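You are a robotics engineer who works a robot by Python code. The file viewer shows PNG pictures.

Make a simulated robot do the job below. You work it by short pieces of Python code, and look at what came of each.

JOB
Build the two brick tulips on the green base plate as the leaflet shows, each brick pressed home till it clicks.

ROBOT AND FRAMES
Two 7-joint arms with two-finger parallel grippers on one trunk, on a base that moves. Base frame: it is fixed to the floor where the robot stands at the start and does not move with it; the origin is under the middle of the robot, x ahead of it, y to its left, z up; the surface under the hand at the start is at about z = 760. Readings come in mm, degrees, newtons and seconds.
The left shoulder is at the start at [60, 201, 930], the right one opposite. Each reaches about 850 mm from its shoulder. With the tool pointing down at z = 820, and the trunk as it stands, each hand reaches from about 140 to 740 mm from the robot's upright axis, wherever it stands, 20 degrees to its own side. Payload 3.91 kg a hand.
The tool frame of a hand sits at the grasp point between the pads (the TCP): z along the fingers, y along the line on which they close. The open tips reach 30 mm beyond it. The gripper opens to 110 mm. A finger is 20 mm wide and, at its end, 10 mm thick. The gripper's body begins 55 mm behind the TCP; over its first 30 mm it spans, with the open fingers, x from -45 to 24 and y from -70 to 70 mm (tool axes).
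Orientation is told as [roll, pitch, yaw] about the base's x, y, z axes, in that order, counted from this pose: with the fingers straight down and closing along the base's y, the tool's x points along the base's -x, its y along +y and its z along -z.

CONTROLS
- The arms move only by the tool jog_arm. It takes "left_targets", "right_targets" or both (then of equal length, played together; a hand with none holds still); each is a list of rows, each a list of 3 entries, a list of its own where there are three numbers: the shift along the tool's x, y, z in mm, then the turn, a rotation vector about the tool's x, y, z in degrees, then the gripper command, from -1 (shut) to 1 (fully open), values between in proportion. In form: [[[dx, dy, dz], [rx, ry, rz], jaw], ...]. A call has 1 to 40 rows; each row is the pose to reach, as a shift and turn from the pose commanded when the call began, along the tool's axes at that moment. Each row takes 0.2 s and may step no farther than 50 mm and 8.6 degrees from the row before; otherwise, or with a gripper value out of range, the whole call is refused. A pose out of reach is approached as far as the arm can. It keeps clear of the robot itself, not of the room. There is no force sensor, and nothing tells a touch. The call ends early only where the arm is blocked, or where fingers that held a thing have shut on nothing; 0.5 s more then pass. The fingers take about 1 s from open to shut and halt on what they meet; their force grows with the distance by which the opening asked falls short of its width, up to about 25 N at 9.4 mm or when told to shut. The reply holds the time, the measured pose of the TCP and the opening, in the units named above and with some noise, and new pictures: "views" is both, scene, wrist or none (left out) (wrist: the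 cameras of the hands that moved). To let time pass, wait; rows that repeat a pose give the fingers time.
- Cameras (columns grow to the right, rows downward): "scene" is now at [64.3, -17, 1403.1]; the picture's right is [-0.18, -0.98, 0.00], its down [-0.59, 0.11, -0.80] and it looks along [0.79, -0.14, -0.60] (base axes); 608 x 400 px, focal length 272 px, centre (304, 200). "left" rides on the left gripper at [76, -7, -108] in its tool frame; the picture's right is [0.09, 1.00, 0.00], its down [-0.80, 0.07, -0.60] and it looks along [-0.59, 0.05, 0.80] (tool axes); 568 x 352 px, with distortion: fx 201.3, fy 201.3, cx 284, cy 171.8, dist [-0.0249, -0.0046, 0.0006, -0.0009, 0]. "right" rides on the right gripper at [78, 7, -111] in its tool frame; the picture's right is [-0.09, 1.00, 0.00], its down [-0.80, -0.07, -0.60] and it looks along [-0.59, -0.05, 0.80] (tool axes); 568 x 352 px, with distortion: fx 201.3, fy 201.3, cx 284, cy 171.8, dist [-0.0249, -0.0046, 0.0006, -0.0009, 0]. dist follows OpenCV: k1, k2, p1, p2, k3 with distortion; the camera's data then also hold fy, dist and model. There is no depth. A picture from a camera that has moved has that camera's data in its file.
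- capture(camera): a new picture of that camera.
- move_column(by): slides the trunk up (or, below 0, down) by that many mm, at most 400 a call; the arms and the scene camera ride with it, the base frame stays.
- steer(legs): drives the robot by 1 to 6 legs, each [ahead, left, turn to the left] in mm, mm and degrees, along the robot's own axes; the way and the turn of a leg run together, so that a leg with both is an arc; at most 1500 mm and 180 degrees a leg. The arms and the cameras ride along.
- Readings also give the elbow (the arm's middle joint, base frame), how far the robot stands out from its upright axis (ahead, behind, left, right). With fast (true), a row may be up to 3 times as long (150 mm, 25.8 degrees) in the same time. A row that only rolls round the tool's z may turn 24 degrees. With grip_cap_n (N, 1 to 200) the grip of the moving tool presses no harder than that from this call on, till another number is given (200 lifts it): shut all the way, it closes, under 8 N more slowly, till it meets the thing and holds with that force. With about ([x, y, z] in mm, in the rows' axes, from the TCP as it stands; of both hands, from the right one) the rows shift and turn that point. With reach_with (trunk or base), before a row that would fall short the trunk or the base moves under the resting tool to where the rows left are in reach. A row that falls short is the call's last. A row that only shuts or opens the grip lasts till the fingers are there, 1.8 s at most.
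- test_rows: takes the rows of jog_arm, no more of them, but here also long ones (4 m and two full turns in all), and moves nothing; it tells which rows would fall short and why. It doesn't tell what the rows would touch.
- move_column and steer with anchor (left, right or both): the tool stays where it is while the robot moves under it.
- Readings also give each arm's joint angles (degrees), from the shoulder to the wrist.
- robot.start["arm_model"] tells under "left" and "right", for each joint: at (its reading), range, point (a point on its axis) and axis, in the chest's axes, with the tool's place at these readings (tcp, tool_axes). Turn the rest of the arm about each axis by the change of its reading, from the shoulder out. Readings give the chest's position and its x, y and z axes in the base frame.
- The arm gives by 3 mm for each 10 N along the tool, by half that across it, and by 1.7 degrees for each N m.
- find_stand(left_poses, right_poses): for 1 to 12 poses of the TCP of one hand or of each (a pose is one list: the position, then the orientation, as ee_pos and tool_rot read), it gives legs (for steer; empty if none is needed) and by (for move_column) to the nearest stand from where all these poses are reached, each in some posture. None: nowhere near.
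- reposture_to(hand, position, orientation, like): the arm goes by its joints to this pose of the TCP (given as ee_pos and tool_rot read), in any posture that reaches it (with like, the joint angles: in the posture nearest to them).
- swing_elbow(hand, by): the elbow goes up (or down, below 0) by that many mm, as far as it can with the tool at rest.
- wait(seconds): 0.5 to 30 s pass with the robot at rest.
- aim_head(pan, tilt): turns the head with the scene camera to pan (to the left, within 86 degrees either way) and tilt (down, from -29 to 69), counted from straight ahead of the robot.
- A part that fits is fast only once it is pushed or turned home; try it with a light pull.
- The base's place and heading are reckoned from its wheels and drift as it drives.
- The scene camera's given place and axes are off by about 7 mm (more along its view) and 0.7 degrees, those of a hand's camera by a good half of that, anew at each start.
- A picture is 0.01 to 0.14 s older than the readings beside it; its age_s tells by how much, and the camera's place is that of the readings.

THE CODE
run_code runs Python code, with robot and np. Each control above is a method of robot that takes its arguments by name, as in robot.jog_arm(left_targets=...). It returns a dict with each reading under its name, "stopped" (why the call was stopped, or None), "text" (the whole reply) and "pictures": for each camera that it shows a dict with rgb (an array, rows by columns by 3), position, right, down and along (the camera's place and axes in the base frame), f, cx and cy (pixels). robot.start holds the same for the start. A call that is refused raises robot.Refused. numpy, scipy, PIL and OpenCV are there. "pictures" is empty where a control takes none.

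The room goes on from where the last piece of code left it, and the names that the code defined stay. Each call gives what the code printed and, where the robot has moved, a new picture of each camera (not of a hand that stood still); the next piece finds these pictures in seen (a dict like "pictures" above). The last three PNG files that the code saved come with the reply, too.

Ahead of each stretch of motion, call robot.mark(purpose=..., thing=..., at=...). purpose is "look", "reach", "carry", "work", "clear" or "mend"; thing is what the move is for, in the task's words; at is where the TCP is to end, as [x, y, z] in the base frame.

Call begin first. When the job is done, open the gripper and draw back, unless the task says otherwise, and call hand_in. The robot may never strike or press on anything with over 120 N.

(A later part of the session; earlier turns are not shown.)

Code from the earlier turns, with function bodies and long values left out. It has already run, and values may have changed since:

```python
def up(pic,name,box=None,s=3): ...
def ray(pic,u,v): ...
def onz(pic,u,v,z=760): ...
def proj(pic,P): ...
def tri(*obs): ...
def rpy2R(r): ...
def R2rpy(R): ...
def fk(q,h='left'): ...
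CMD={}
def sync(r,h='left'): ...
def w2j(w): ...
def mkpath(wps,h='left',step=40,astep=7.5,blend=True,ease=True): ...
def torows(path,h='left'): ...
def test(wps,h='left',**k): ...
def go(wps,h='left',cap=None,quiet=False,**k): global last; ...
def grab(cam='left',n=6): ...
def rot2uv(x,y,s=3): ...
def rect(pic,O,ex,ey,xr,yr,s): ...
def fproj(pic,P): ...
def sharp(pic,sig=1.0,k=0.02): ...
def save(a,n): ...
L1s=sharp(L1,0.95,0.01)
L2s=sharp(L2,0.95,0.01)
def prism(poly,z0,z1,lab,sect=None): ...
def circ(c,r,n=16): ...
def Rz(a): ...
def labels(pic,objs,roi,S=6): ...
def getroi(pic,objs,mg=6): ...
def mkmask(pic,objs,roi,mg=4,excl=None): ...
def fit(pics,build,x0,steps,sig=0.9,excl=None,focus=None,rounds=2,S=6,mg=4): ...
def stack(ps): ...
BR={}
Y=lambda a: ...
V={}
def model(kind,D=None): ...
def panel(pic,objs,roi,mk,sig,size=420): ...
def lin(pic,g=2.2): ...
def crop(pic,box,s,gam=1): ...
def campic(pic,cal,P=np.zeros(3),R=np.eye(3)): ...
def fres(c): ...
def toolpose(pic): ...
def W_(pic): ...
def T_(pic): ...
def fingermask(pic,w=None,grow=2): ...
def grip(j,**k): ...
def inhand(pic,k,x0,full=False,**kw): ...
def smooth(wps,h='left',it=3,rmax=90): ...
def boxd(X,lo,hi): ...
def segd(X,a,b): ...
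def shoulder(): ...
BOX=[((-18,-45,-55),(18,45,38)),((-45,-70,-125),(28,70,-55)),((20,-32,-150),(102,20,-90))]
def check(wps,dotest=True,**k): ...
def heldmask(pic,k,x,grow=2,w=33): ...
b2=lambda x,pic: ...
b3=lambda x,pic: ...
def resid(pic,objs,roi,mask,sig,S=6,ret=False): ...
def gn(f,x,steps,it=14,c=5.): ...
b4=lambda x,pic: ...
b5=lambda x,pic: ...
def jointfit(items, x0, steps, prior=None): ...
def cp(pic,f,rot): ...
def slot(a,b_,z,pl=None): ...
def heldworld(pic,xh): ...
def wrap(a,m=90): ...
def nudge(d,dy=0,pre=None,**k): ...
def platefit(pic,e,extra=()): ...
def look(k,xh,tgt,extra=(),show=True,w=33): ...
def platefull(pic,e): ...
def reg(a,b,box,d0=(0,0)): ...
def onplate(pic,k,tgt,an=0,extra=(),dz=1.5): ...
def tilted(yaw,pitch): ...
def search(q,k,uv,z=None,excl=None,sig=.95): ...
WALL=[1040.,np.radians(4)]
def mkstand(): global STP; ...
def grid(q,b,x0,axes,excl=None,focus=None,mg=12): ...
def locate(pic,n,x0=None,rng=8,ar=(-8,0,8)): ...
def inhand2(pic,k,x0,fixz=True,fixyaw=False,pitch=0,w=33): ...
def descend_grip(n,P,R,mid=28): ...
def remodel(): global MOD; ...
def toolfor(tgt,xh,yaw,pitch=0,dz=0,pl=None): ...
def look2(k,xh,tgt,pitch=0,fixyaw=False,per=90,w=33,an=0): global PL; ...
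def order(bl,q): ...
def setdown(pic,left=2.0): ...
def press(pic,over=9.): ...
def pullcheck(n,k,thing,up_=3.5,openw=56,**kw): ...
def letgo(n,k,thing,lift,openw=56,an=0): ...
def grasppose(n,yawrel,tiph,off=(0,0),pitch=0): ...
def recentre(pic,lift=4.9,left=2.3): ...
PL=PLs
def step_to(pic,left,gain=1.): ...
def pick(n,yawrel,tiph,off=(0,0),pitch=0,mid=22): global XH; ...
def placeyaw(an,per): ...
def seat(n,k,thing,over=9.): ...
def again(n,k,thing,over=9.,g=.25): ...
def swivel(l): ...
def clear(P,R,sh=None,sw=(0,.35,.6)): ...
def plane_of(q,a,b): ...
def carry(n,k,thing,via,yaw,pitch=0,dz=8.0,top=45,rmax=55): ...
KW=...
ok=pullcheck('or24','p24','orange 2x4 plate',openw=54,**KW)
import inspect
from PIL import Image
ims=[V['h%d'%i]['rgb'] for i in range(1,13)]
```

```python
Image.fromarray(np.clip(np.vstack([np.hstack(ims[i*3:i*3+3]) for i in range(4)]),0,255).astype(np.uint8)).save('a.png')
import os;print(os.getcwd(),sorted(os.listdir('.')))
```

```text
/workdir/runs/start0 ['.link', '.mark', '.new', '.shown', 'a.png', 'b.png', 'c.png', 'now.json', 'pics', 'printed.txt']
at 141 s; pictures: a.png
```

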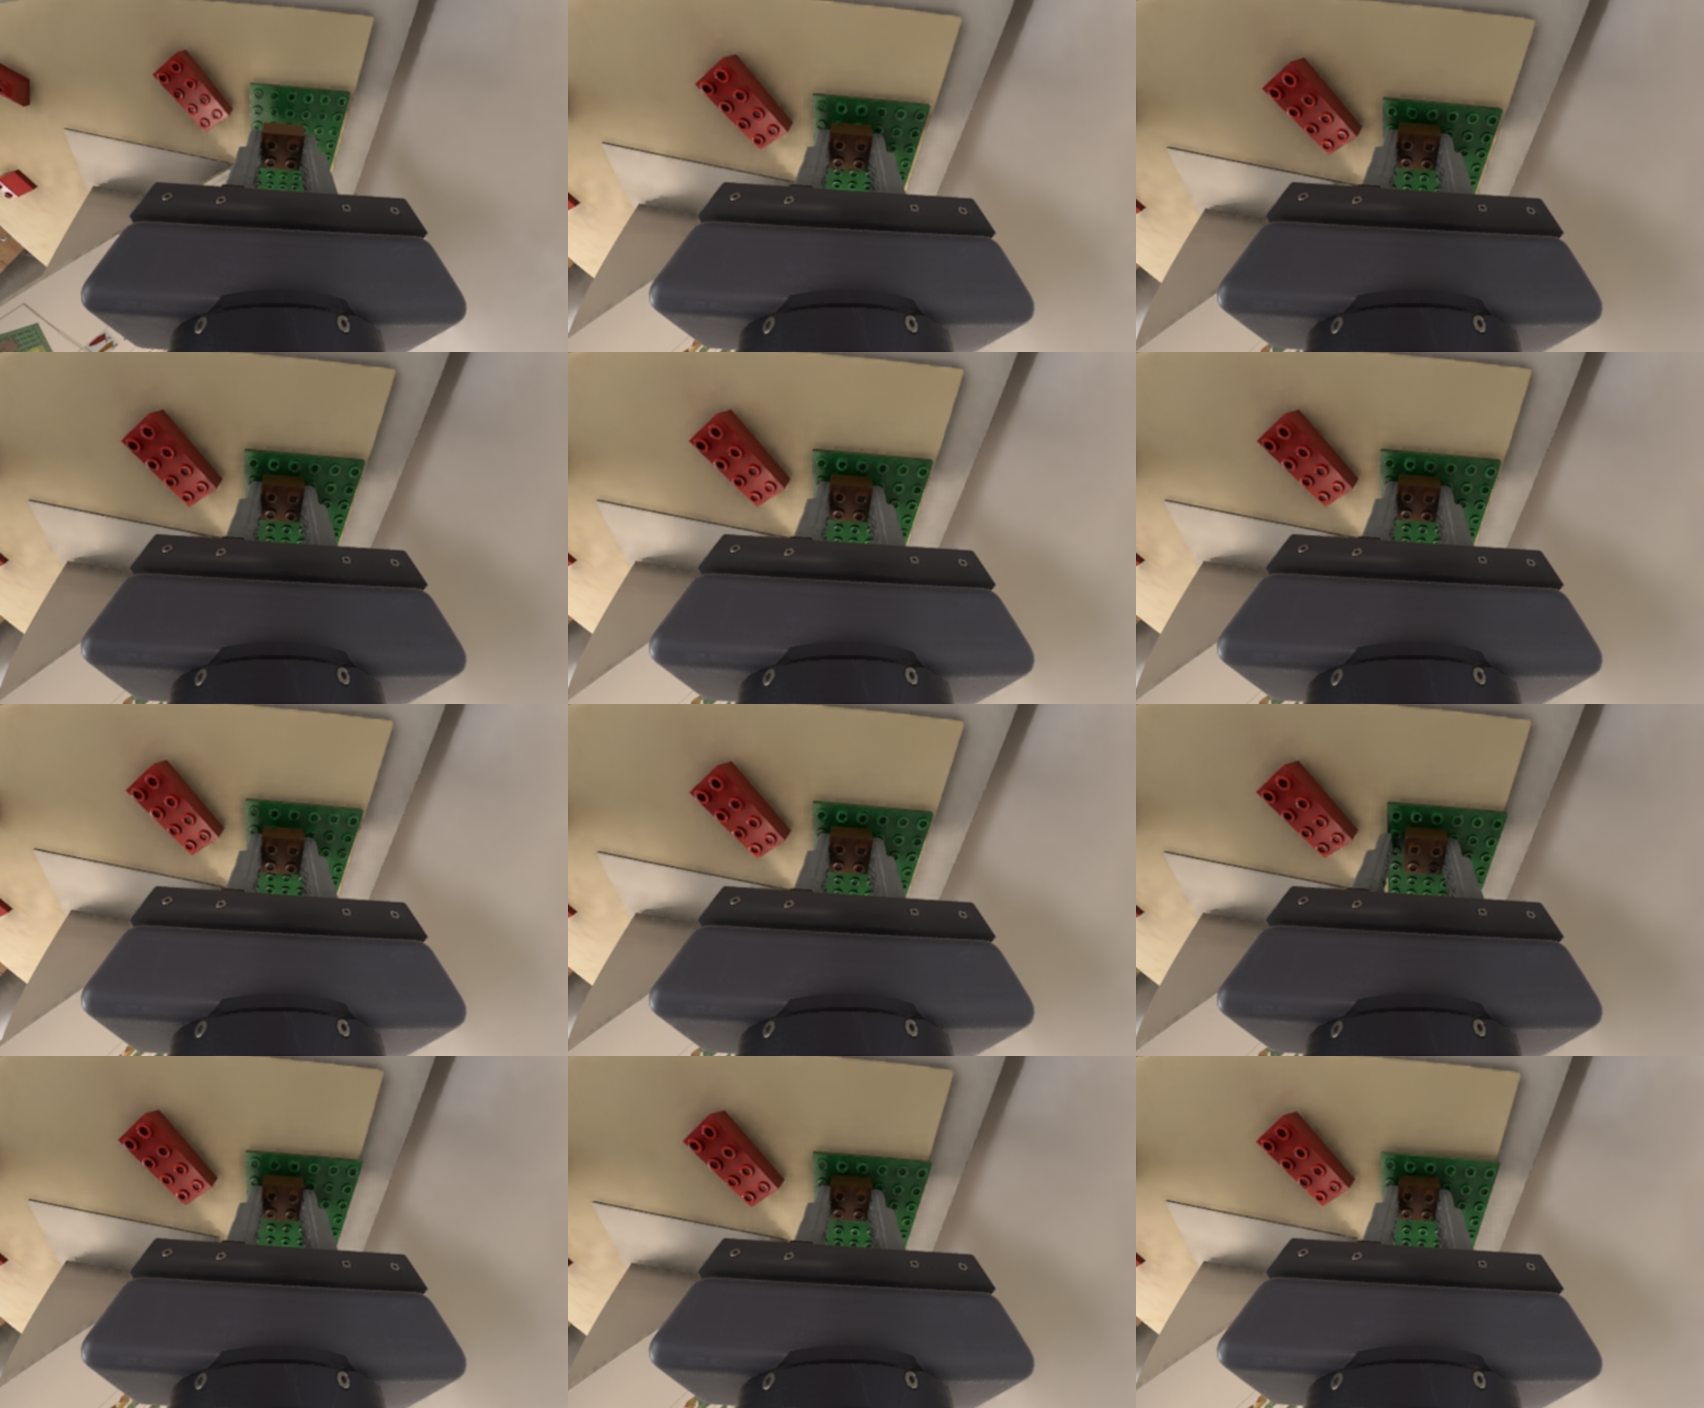

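```python
for k_,v_ in list(globals().items()):
    if isinstance(v_,dict) and 'rgb' in v_: print(k_,np.round(v_['position']),np.round(v_['along'],2),np.shape(v_['rgb']))
    elif isinstance(v_,np.ndarray) and v_.ndim==3 and v_.shape[0]>200: print('arr',k_,v_.shape)
```

```text
S [  64.  -17. 1403.] [ 0.79 -0.14 -0.6 ] (400, 608, 3)
L [ 340.  154. 1122.] [ 0.59  0.05 -0.81] (352, 568, 3)
Rr [ 339. -145. 1105.] [ 0.59 -0.05 -0.81] (352, 568, 3)
Sm [  64.  -17. 1403.] [ 0.79 -0.14 -0.6 ] (400, 608, 3)
S2 [  31.    0. 1359.] [ 0.36  0.   -0.93] (400, 608, 3)
S2m [  31.    0. 1359.] [ 0.36  0.   -0.93] (400, 608, 3)
q [ 928.   32. 1019.] [ 0.03 -0.6  -0.8 ] (352, 568, 3)
S3 [ 225. -128. 1583.] [ 0.63 -0.1  -0.77] (400, 608, 3)
L1 [ 976. -216. 1125.] [-0.85 -0.17 -0.49] (352, 568, 3)
L1s [ 976. -216. 1125.] [-0.85 -0.17 -0.49] (352, 568, 3)
L2 [ 925. -263. 1186.] [-0.86 -0.08 -0.51] (352, 568, 3)
L2s [ 925. -263. 1186.] [-0.86 -0.08 -0.51] (352, 568, 3)
S4 [ 226. -127. 1583.] [ 0.63 -0.1  -0.77] (400, 608, 3)
pc [ 574. -491.  975.] [-0.16 -0.57 -0.8 ] (352, 568, 3)
pic [570. 105. 908.] [ 0.13 -0.58 -0.8 ] (352, 568, 3)
S5 [ 225. -128. 1583.] [ 0.63 -0.1  -0.77] (400, 608, 3)
pw [ 578. -490.  985.] [-0.17 -0.57 -0.8 ] (352, 568, 3)
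pc2 [ 564. -486.  909.] [-0.17 -0.57 -0.8 ] (352, 568, 3)
pw2 [ 568. -484.  919.] [-0.17 -0.57 -0.8 ] (352, 568, 3)
pc3 [ 564. -486.  910.] [-0.17 -0.57 -0.8 ] (352, 568, 3)
h1 [923.  95. 961.] [ 0.07 -0.59 -0.81] (352, 568, 3)
hw [926.  98. 969.] [ 0.07 -0.59 -0.8 ] (352, 568, 3)
h2 [923.  95. 926.] [ 0.08 -0.59 -0.8 ] (352, 568, 3)
h7 [924.  95. 922.] [ 0.07 -0.59 -0.81] (352, 568, 3)
h9 [923.  95. 917.] [ 0.07 -0.59 -0.8 ] (352, 568, 3)
Sa [ 226. -126. 1582.] [ 0.63 -0.1  -0.77] (400, 608, 3)
pb [570. 104. 907.] [ 0.13 -0.58 -0.8 ] (352, 568, 3)
qq [ 936.  -81. 1020.] [ 0.03 -0.59 -0.8 ] (352, 568, 3)
p3 [875. -37. 905.] [ 0.72  0.08 -0.69] (352, 568, 3)
Sn [ 234. -237. 1582.] [ 0.63 -0.1  -0.77] (400, 608, 3)
pic_ [874. -35. 905.] [ 0.72  0.07 -0.69] (352, 568, 3)
at 141 s; pictures: none, as the robot has not moved
```

```python
up(L1s,'a.png',(60,0,500,220),4);up(L2s,'b.png',(60,0,500,220),4)
```

```text
at 141 s; pictures: a.png, b.png
```

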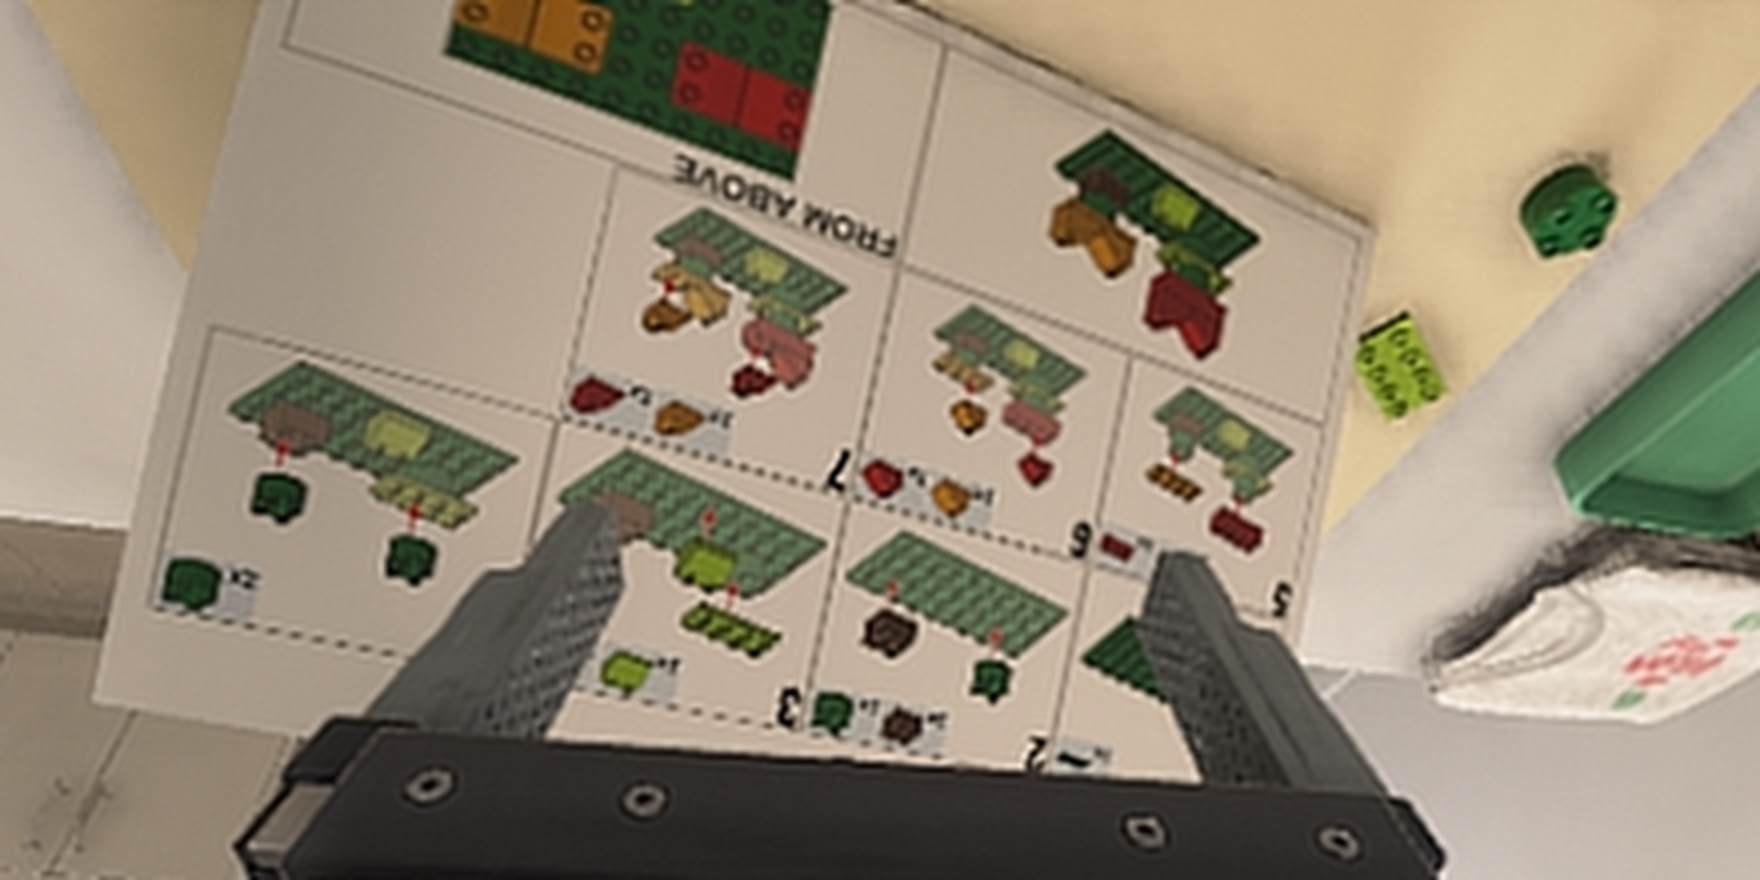

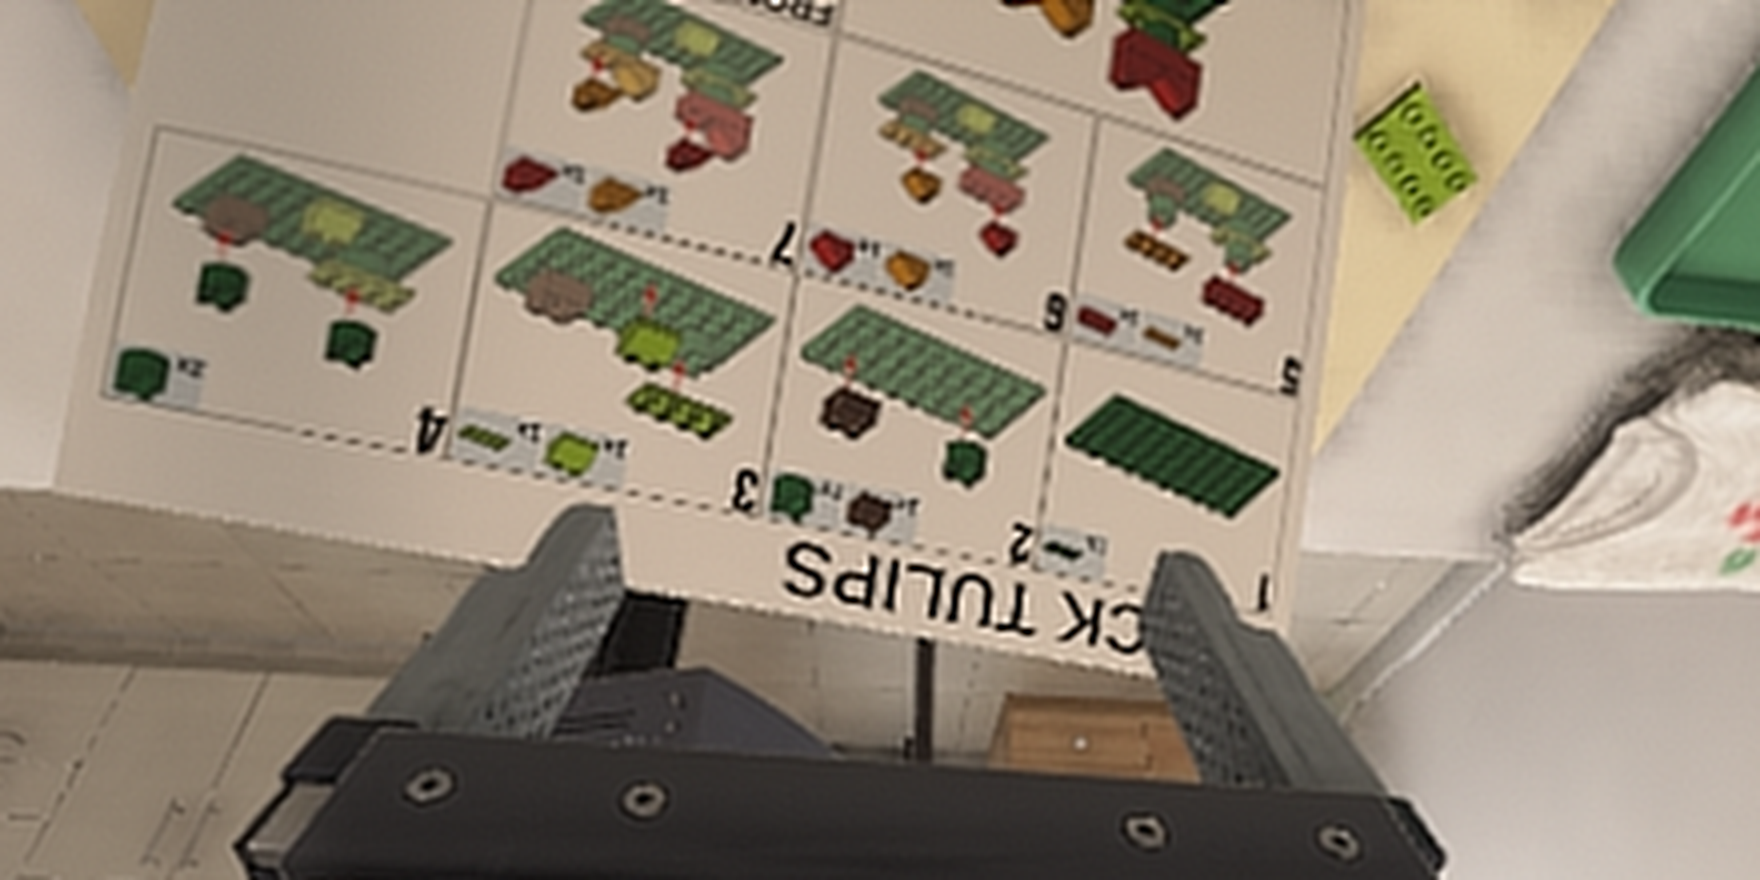

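```python
BR['os1']=('slope',np.array([532.,-381.,183.6]))
P,R=grasppose('os1',-270,5,(0,3));print(P,R2rpy(R))
P0,R0=CMD['left']
j=w2j(62)
A=smooth([(P0+[0,0,70],R0),([830,-110,1130],Y(-88),j),([640,-300,1130],Y(-88)),(P+[15,0,190],R),(P+[0,0,35],R)],rmax=90)
print(check(A,step=45))
B=smooth([(P0+[0,0,60],R0),([850,70,925],Y(-80),j),([680,80,915],Y(-65)),([580,-90,885],Y(-65)),(P+[5,40,70],R),(P+[0,0,35],R)],rmax=70)
print(check(B,step=45))
up(sharp(grab('scene')),'a.png',(160,150,420,360),5)
```

```text
[ 532.18837156 -383.99408019  804.3       ] [  0.    0.  -86.4]
rows 32 min clearance hand/arm/wall [52. 83. 59.] at [18  0  0] reach 230.0 607.0
left hand would fall short: row 14, 15, 16, 17, 29, 30, 31, 32 (row 14: joint 1, 7 at its end (1 is at the shoulder); short by 23.0 mm and 2.0 degrees; another posture of the arm reaches the last pose; with reach_with the robot looks for a place from which the rows are in reach)
False
rows 29 min clearance hand/arm/wall [26. 79. 59.] at [17 15  0] reach 189.0 607.0
left hand would fall short: row 12, 13, 14, 15, 16, 17 (row 12: joint 1, 7 at its end (1 is at the shoulder); short by 19.0 mm and 2.0 degrees; another posture of the arm reaches the last pose; with reach_with the robot looks for a place from which the rows are in reach)
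False
at 141 s; pictures: scene, a.png
```

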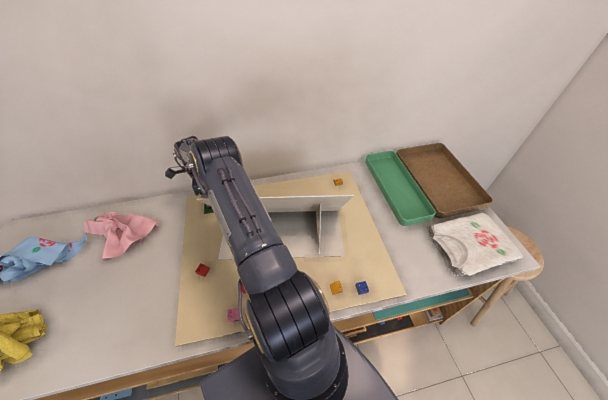

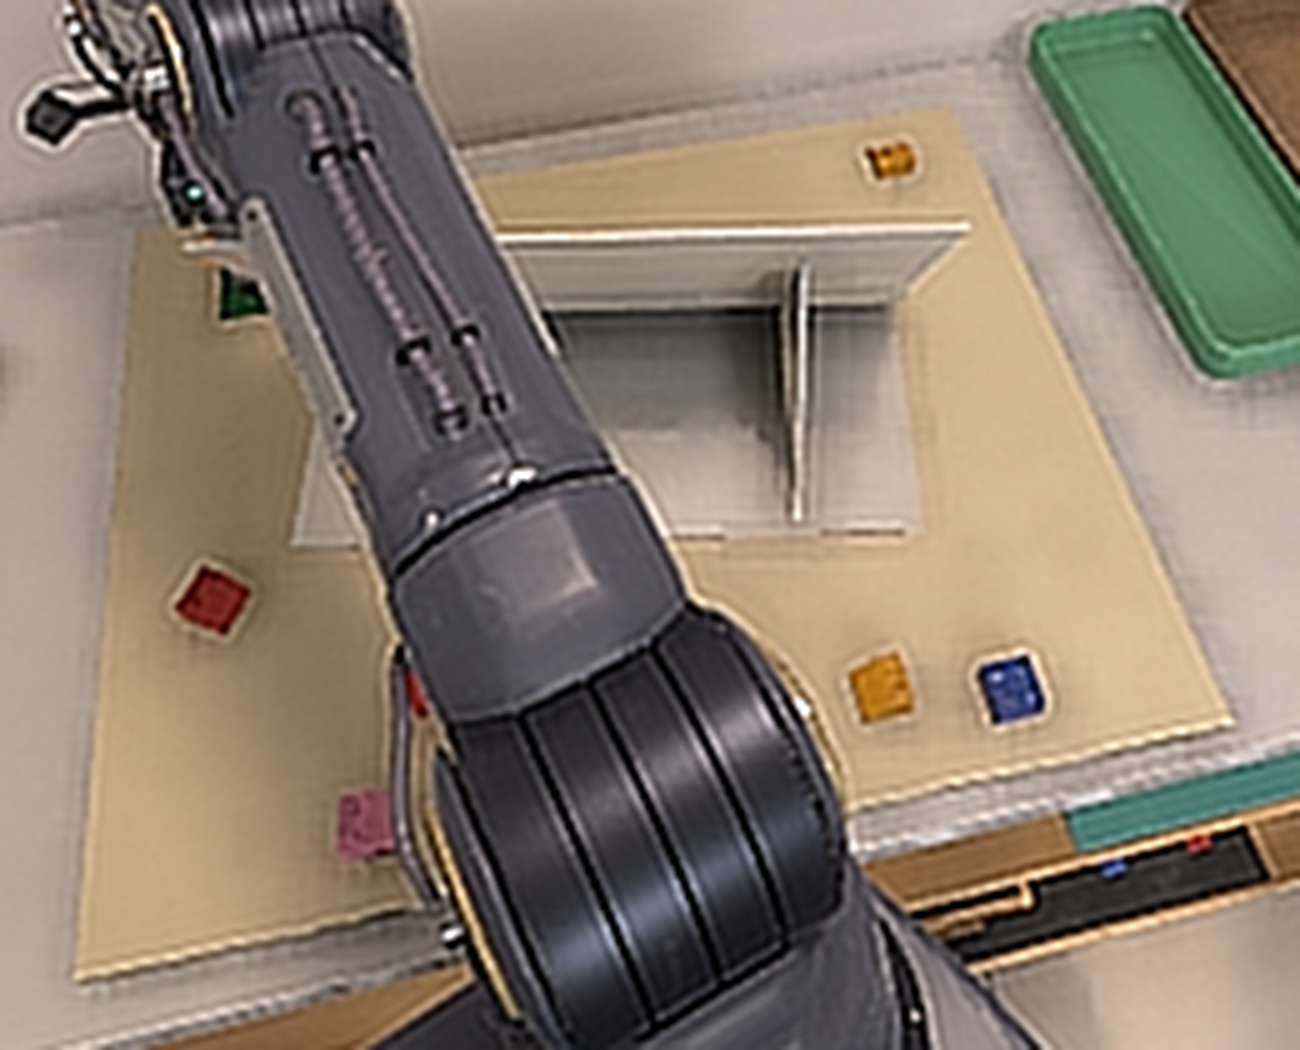

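```python
def tl(wps):
    rows=torows([(np.array(w[0],float),w[1],0) for w in wps]);print(robot.test_rows(left_targets=rows[:40])['text'])
C=smooth([(P0+[0,0,70],R0),([910,-420,905],Y(-88),j),([790,-605,885],Y(-88)),([600,-575,875],Y(-88)),(P+[0,-10,62],R),(P+[0,0,35],R)],rmax=70)
check(C,step=45,dotest=False);tl(C)
A=smooth([(P0+[0,0,70],R0),([850,-250,1100],Y(-88),j),([720,-420,1130],Y(-88)),([590,-460,1090],Y(-88)),(P+[10,-30,130],R),(P+[0,0,35],R)],rmax=90)
check(A,step=45)
B=smooth([(P0+[0,0,60],R0),([850,80,925],Y(-70),j),([680,90,915],Y(-45)),([590,-90,865],Y(-45)),(P+[15,60,55],Y(-75)),(P+[0,0,35],R)],rmax=70)
check(B,step=45)
for n,yr in(('rs1',-270),('rs2',-90)):
    P1,R1=grasppose(n,yr,5,(0,3));print(n,P1,R2rpy(R1))
    D_=smooth([(P0+[0,0,60],R0),([850,80,925],Y(-65),j),([690,90,905],Y(-10)),(P1+[0,15,65],R1),(P1+[0,0,35],R1)],rmax=70)
    check(D_+[(P1,R1)],step=45)
```

```text
rows 34 min clearance hand/arm/wall [19. 83. 41.] at [23  0  9] reach 240.0 607.0
every row is in reach
rows 33 min clearance hand/arm/wall [45. 83. 59.] at [18  0  0] reach 240.0 607.0
every row is in reach
rows 32 min clearance hand/arm/wall [44. 73. 59.] at [14 14  0] reach 201.0 607.0
every row is in reach
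rs1 [658.74845407  29.03699027 804.3       ] [ 0.          0.         62.02052978]
rows 26 min clearance hand/arm/wall [46. 33. 59.] at [24 25  0] reach 398.0 607.0
every row is in reach
rs2 [ 577.3121451  -110.61968032  804.3       ] [ 0.          0.         19.38805978]
rows 21 min clearance hand/arm/wall [40. 70. 59.] at [15 15  0] reach 256.0 607.0
every row is in reach
at 141 s; pictures: scene
```

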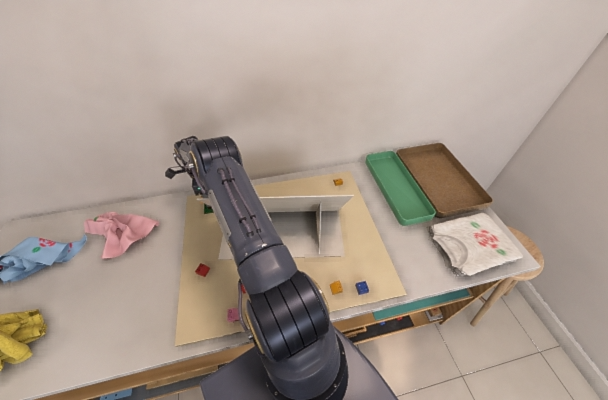

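```python
C=smooth([(P0+[0,0,72],R0),([912,-430,905],Y(-88),j),([795,-615,885],Y(-88)),([595,-585,875],Y(-88)),(P+[0,-10,62],R),(P+[0,0,35],R)],rmax=65)
robot.mark(purpose='reach',thing='orange slope brick',at=P.round().tolist())
assert check(C,step=45)
go(C,step=45)
V['os1a']=pic=grab();locate(pic,'os1',rng=10,ar=(-8,0,8))
```

```text
rows 35 min clearance hand/arm/wall [24. 84. 40.] at [26  0  9] reach 240.0 607.0
every row is in reach
t 149.0 cmd [ 532.2 -384.   839.3] [0.  0.  1.9] meas [531.7, -384.8, 838.6] [0.0, -0.2, -86.4] w 60.2 q [5.4, 43.1, -26.1, 137.1, 7.0, -5.9, -49.9] elbow [557.0, -398.1, 1354.9] chest [162.9, -252.1, 1129.6]
os1 [ 523.6  -382.5   192.33] rms 5.09 free z [ 523.6  -382.5   766.3   192.33] tool-cmd [-19.48   3.94  -0.94]
at 149 s; pictures: scene, left, b.png
```

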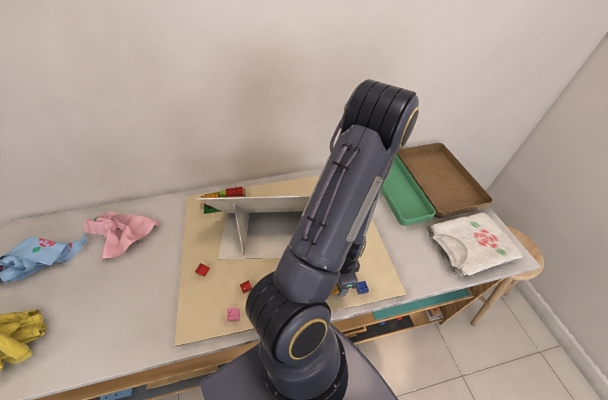

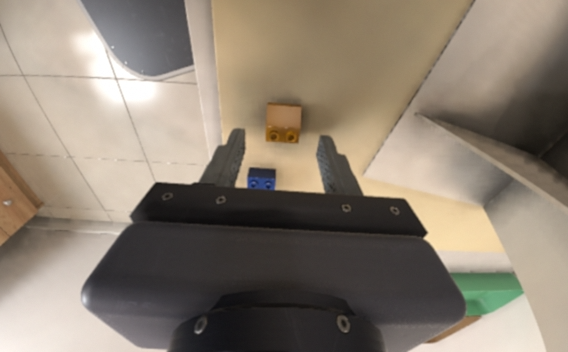

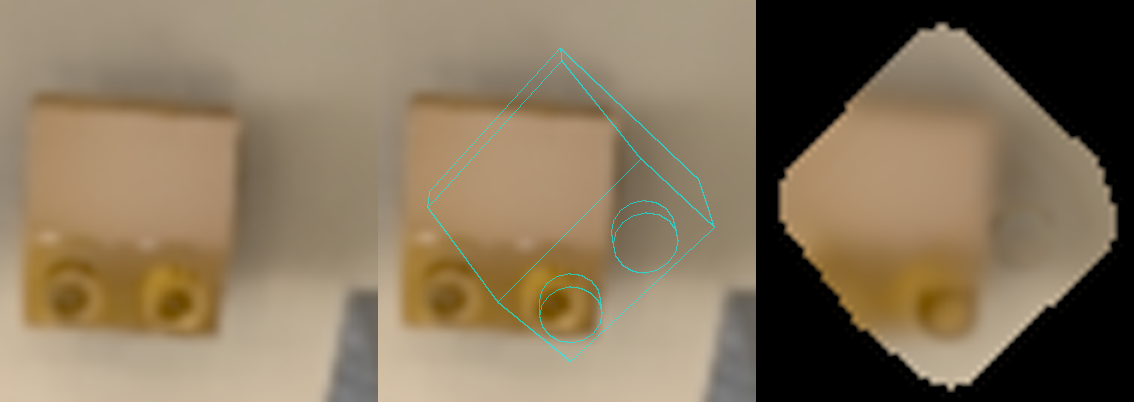

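```python
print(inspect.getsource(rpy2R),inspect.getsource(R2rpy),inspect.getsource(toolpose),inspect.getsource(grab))
import types
def names(co):
    s=set(co.co_names)
    for c in co.co_consts:
        if isinstance(c,types.CodeType): s|=names(c)
    return s
mine={'P','R','P0','R0','j','A','B','C','D_','P1','R1','n','yr','ims','nm','f','k_','v_','tl','ok','os','Image'}
for k_,v_ in list(globals().items()):
    if isinstance(v_,types.FunctionType) and v_.__globals__ is globals():
        s=names(v_.__code__)&mine
        if s: print(k_,s)
R0=np.diag([-1.,1,-1])
print(R2rpy(CMD['left'][1]))
BR['os1']=('slope',np.array([532.,-381.,183.6]))
V['os1a']=pic=grab();locate(pic,'os1',rng=10,ar=(-8,0,8))
```

```text
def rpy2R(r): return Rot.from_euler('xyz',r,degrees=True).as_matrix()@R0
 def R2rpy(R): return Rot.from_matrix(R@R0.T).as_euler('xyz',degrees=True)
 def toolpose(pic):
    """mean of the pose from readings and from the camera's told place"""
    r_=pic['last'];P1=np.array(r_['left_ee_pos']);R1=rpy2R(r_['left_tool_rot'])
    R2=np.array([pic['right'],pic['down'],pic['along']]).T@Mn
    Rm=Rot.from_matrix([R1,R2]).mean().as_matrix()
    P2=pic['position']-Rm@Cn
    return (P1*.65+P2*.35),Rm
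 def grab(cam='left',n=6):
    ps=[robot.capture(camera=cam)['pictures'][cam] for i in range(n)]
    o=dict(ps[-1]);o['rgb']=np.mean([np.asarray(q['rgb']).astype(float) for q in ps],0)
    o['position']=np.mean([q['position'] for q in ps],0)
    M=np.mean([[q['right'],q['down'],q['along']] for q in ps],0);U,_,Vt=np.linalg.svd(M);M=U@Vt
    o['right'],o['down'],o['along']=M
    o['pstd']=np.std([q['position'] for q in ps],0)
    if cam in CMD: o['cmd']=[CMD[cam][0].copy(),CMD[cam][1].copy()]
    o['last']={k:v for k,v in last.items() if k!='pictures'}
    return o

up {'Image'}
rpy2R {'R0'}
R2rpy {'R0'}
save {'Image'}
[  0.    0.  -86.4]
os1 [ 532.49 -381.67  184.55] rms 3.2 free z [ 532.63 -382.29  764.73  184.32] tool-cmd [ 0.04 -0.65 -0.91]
at 149 s; pictures: b.png
```

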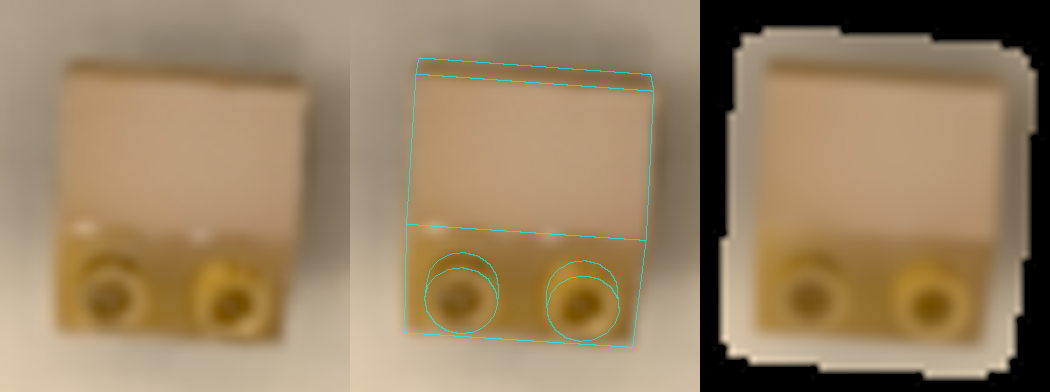

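```python
ok=pick('os1',-270,5,(0,1.5));print(ok)
```

```text
rows 1 min clearance hand/arm/wall [ 87. 109. 480.] at [0 0 0] reach 253.0 253.0
t 149.8 cmd [ 532.6 -382.8  804.3] [  0.    0.  -85.4] meas [532.5, -383.8, 802.4] [0.1, -0.1, -85.4] w 60.2 q [11.0, 50.4, -22.2, 134.3, 6.4, -11.4, -48.6] elbow [580.0, -418.2, 1312.0] chest [163.1, -252.3, 1129.6]
t 150.6 cmd [ 532.6 -382.8  804.3] [  0.    0.  -85.4] meas [532.6, -383.8, 802.5] [0.0, -0.1, -85.4] w 31.0 q [11.0, 50.4, -22.2, 134.3, 6.4, -11.2, -48.6] elbow [580.0, -418.2, 1312.0] chest [162.9, -252.2, 1129.6]
expected [ 1.5  -0.   37.26 90.  ]
free z (array([ 1.70712661, -0.01773351, 37.99461723, 90.        ]), np.float64(2.81)) before closing (array([ 1.90117556,  0.4473483 , 38.19137721, 89.6361567 ]), np.float64(3.4))
XH [ 2.12 -0.05 37.26 90.  ] 2.83
True
at 151 s; pictures: scene, left, a.png, c.png
```

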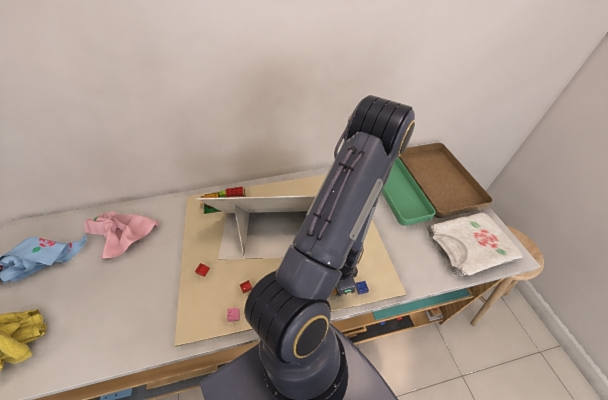

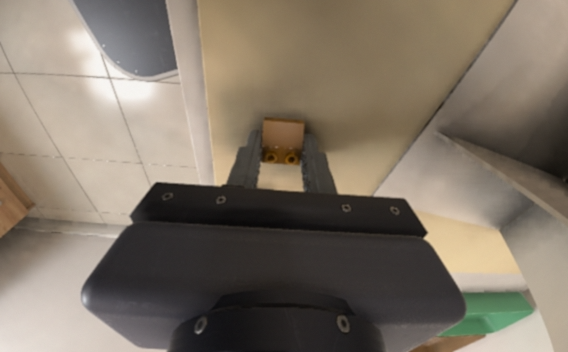

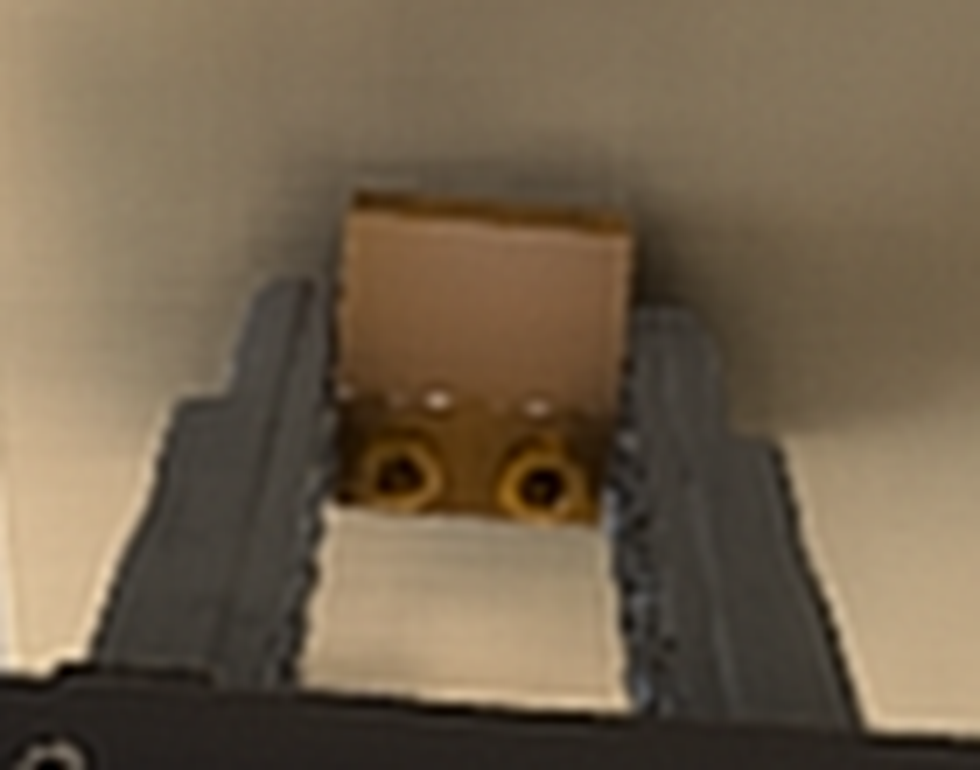

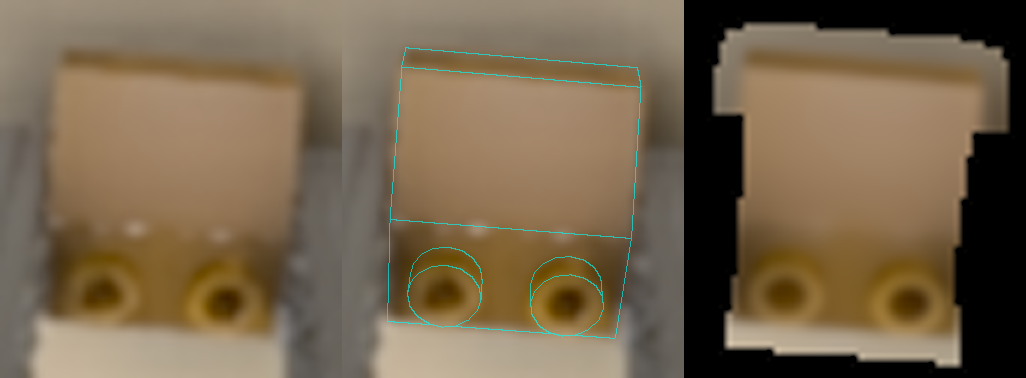

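```python
TG=(-16,32,44.4);KW=dict(per=360,fixyaw=True,an=180)
print(placeyaw(180,360))
Pc_,Rc_=CMD['left']
via_=[(Pc_+[0,0,55],Rc_),([585,-90,872],Y(-78)),([675,88,900],Y(-76)),([860,75,915],Y(-86))]
carry('os1','slope','orange slope brick',via_,placeyaw(180,360),top=45,rmax=60)
```

```text
-88.18155861057852
rows 23 min clearance hand/arm/wall [41. 76. 60.] at [22 10 20] reach 196.0 601.0
every row is in reach
t 156.3 cmd [927.1 -10.  862. ] [  0.    0.  -88.2] meas [927.5, -12.4, 860.8] [0.2, 0.0, -88.4] w 31.0 q [90.0, 53.9, 3.1, 46.0, -3.3, 60.0, -108.3] elbow [671.9, -104.8, 1222.6] chest [163.2, -250.9, 1130.6]
inhand now [ 2.17 -0.09 37.26 90.  ] 4.51
plate [944.29 -39.1  765.53   1.82] 3.53 [0.05 0.04 0.14 0.05]
need [-0.51  2.5  -8.33  0.22] tool-cmd [ 0.68 -2.27 -0.44] brick up [-0.16 -0.06]
at 156 s; pictures: scene, left, b.png, a.png
```

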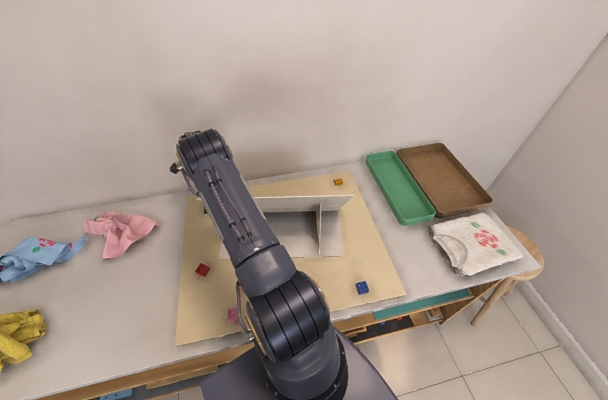

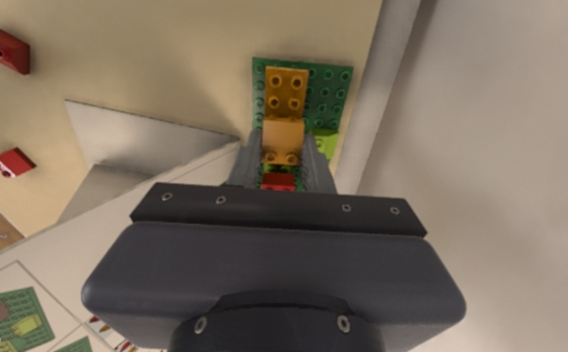

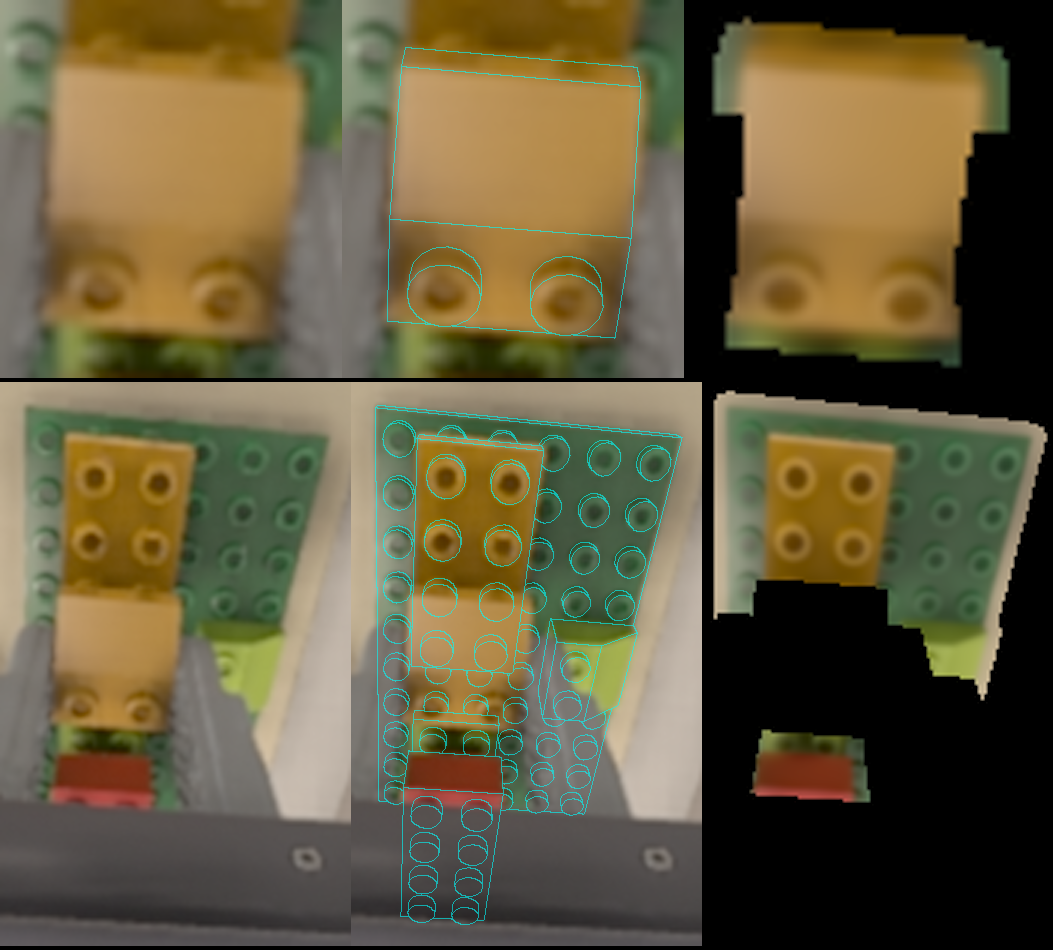

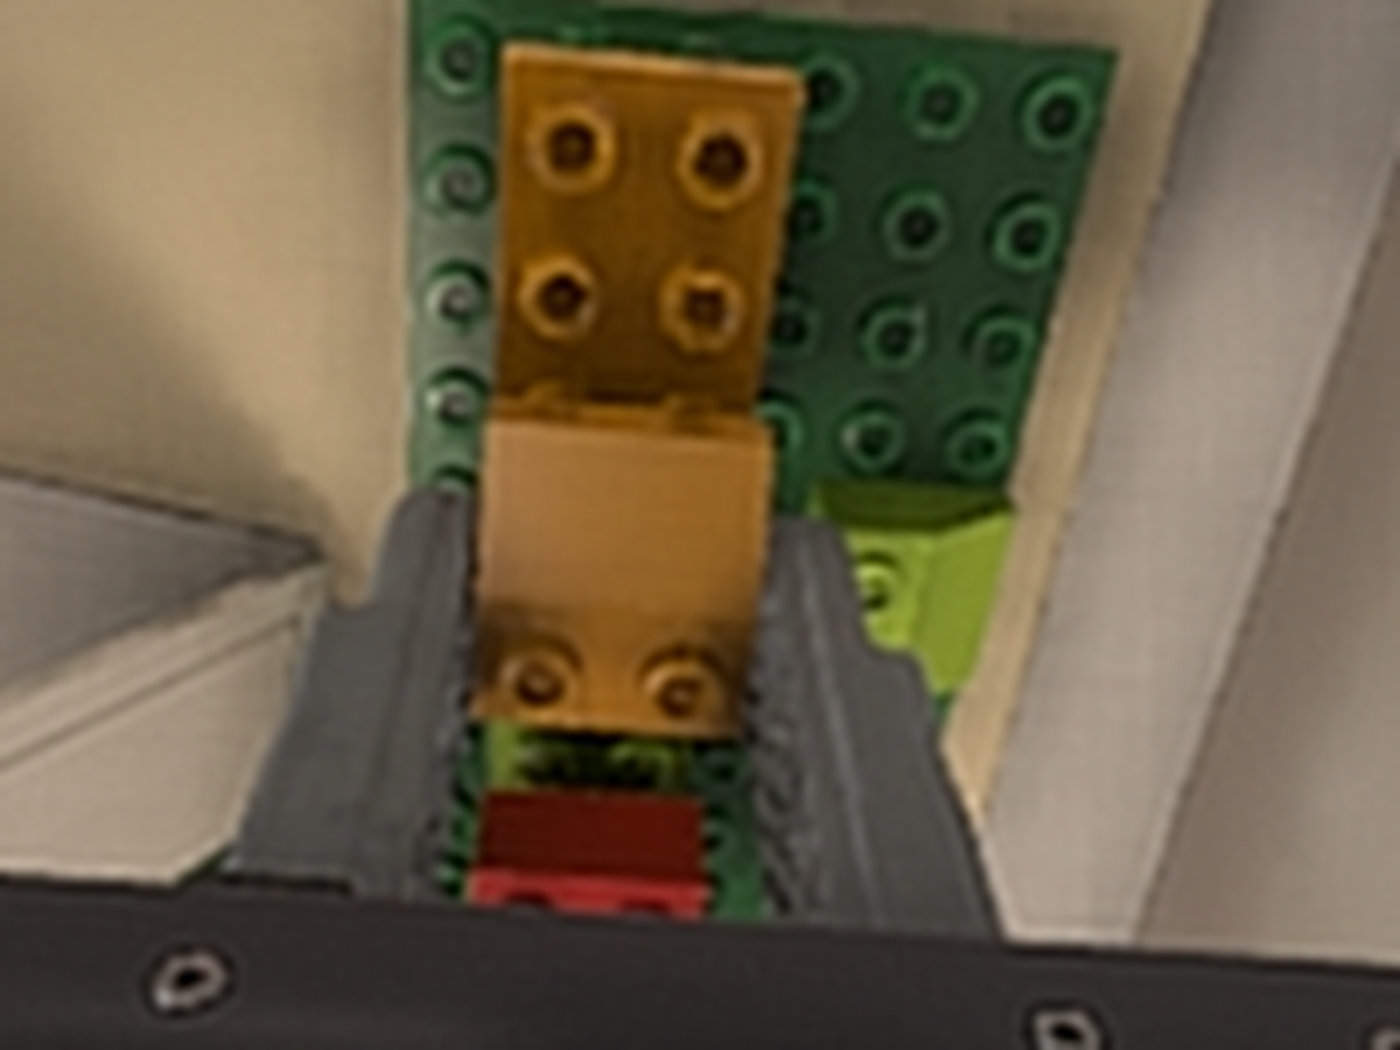

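```python
ok=seat('os1','slope','orange slope brick');print(ok)
```

```text
t 157.2 cmd [926.9  -8.4 858.8] [  0.   0. -88.] meas [926.0, -8.2, 858.0] [0.0, 0.0, -87.8] w 31.0 q [90.3, 54.3, 3.0, 45.7, -3.2, 59.9, -108.3] elbow [672.7, -100.8, 1220.8] chest [163.3, -250.9, 1130.5]
inhand now [ 2.13 -0.07 37.26 90.  ] 4.51
plate [943.7  -38.44 765.91   1.79] 3.79 [0.05 0.05 0.16 0.05]
need [ 0.9  -1.3  -4.7  -0.36] tool-cmd [-0.97  0.63 -0.56] brick up [-0.05 -0.03]
t 157.9 cmd [927.8  -9.7 855.9] [  0.    0.  -88.3] meas [927.9, -9.1, 856.8] [0.0, 0.1, -88.3] w 31.0 q [90.0, 54.7, 3.0, 45.2, -3.4, 60.0, -108.4] elbow [672.6, -104.7, 1218.1] chest [163.0, -251.0, 1130.6]
inhand now [ 2.12 -0.13 37.26 90.  ] 4.14
plate [944.84 -38.14 766.09   1.78] 3.82 [0.05 0.05 0.16 0.05]
need [-0.04  0.31 -3.38  0.14] tool-cmd [0.24 0.55 1.19] brick up [-0.   -0.14]
t 158.8 cmd [928.   -9.7 844.7] [  0.    0.  -88.3] meas [927.7, -10.8, 853.3] [0.0, 0.2, -88.3] w 31.0 q [89.9, 55.7, 2.9, 44.2, -3.5, 60.1, -108.3] elbow [670.4, -101.5, 1216.1] chest [162.4, -249.6, 1130.2]
inhand now [ 2.12 -0.16 37.26 90.  ] 4.29
plate [944.26 -39.21 765.84   1.77] 3.82 [0.05 0.04 0.15 0.05]
need [-0.07  0.19 -0.46  0.07] tool-cmd [-0.48 -0.47  9.2 ] brick up [ 0.04 -0.25]
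sank 2.92
True
at 159 s; pictures: scene, left, b.png, a.png
```

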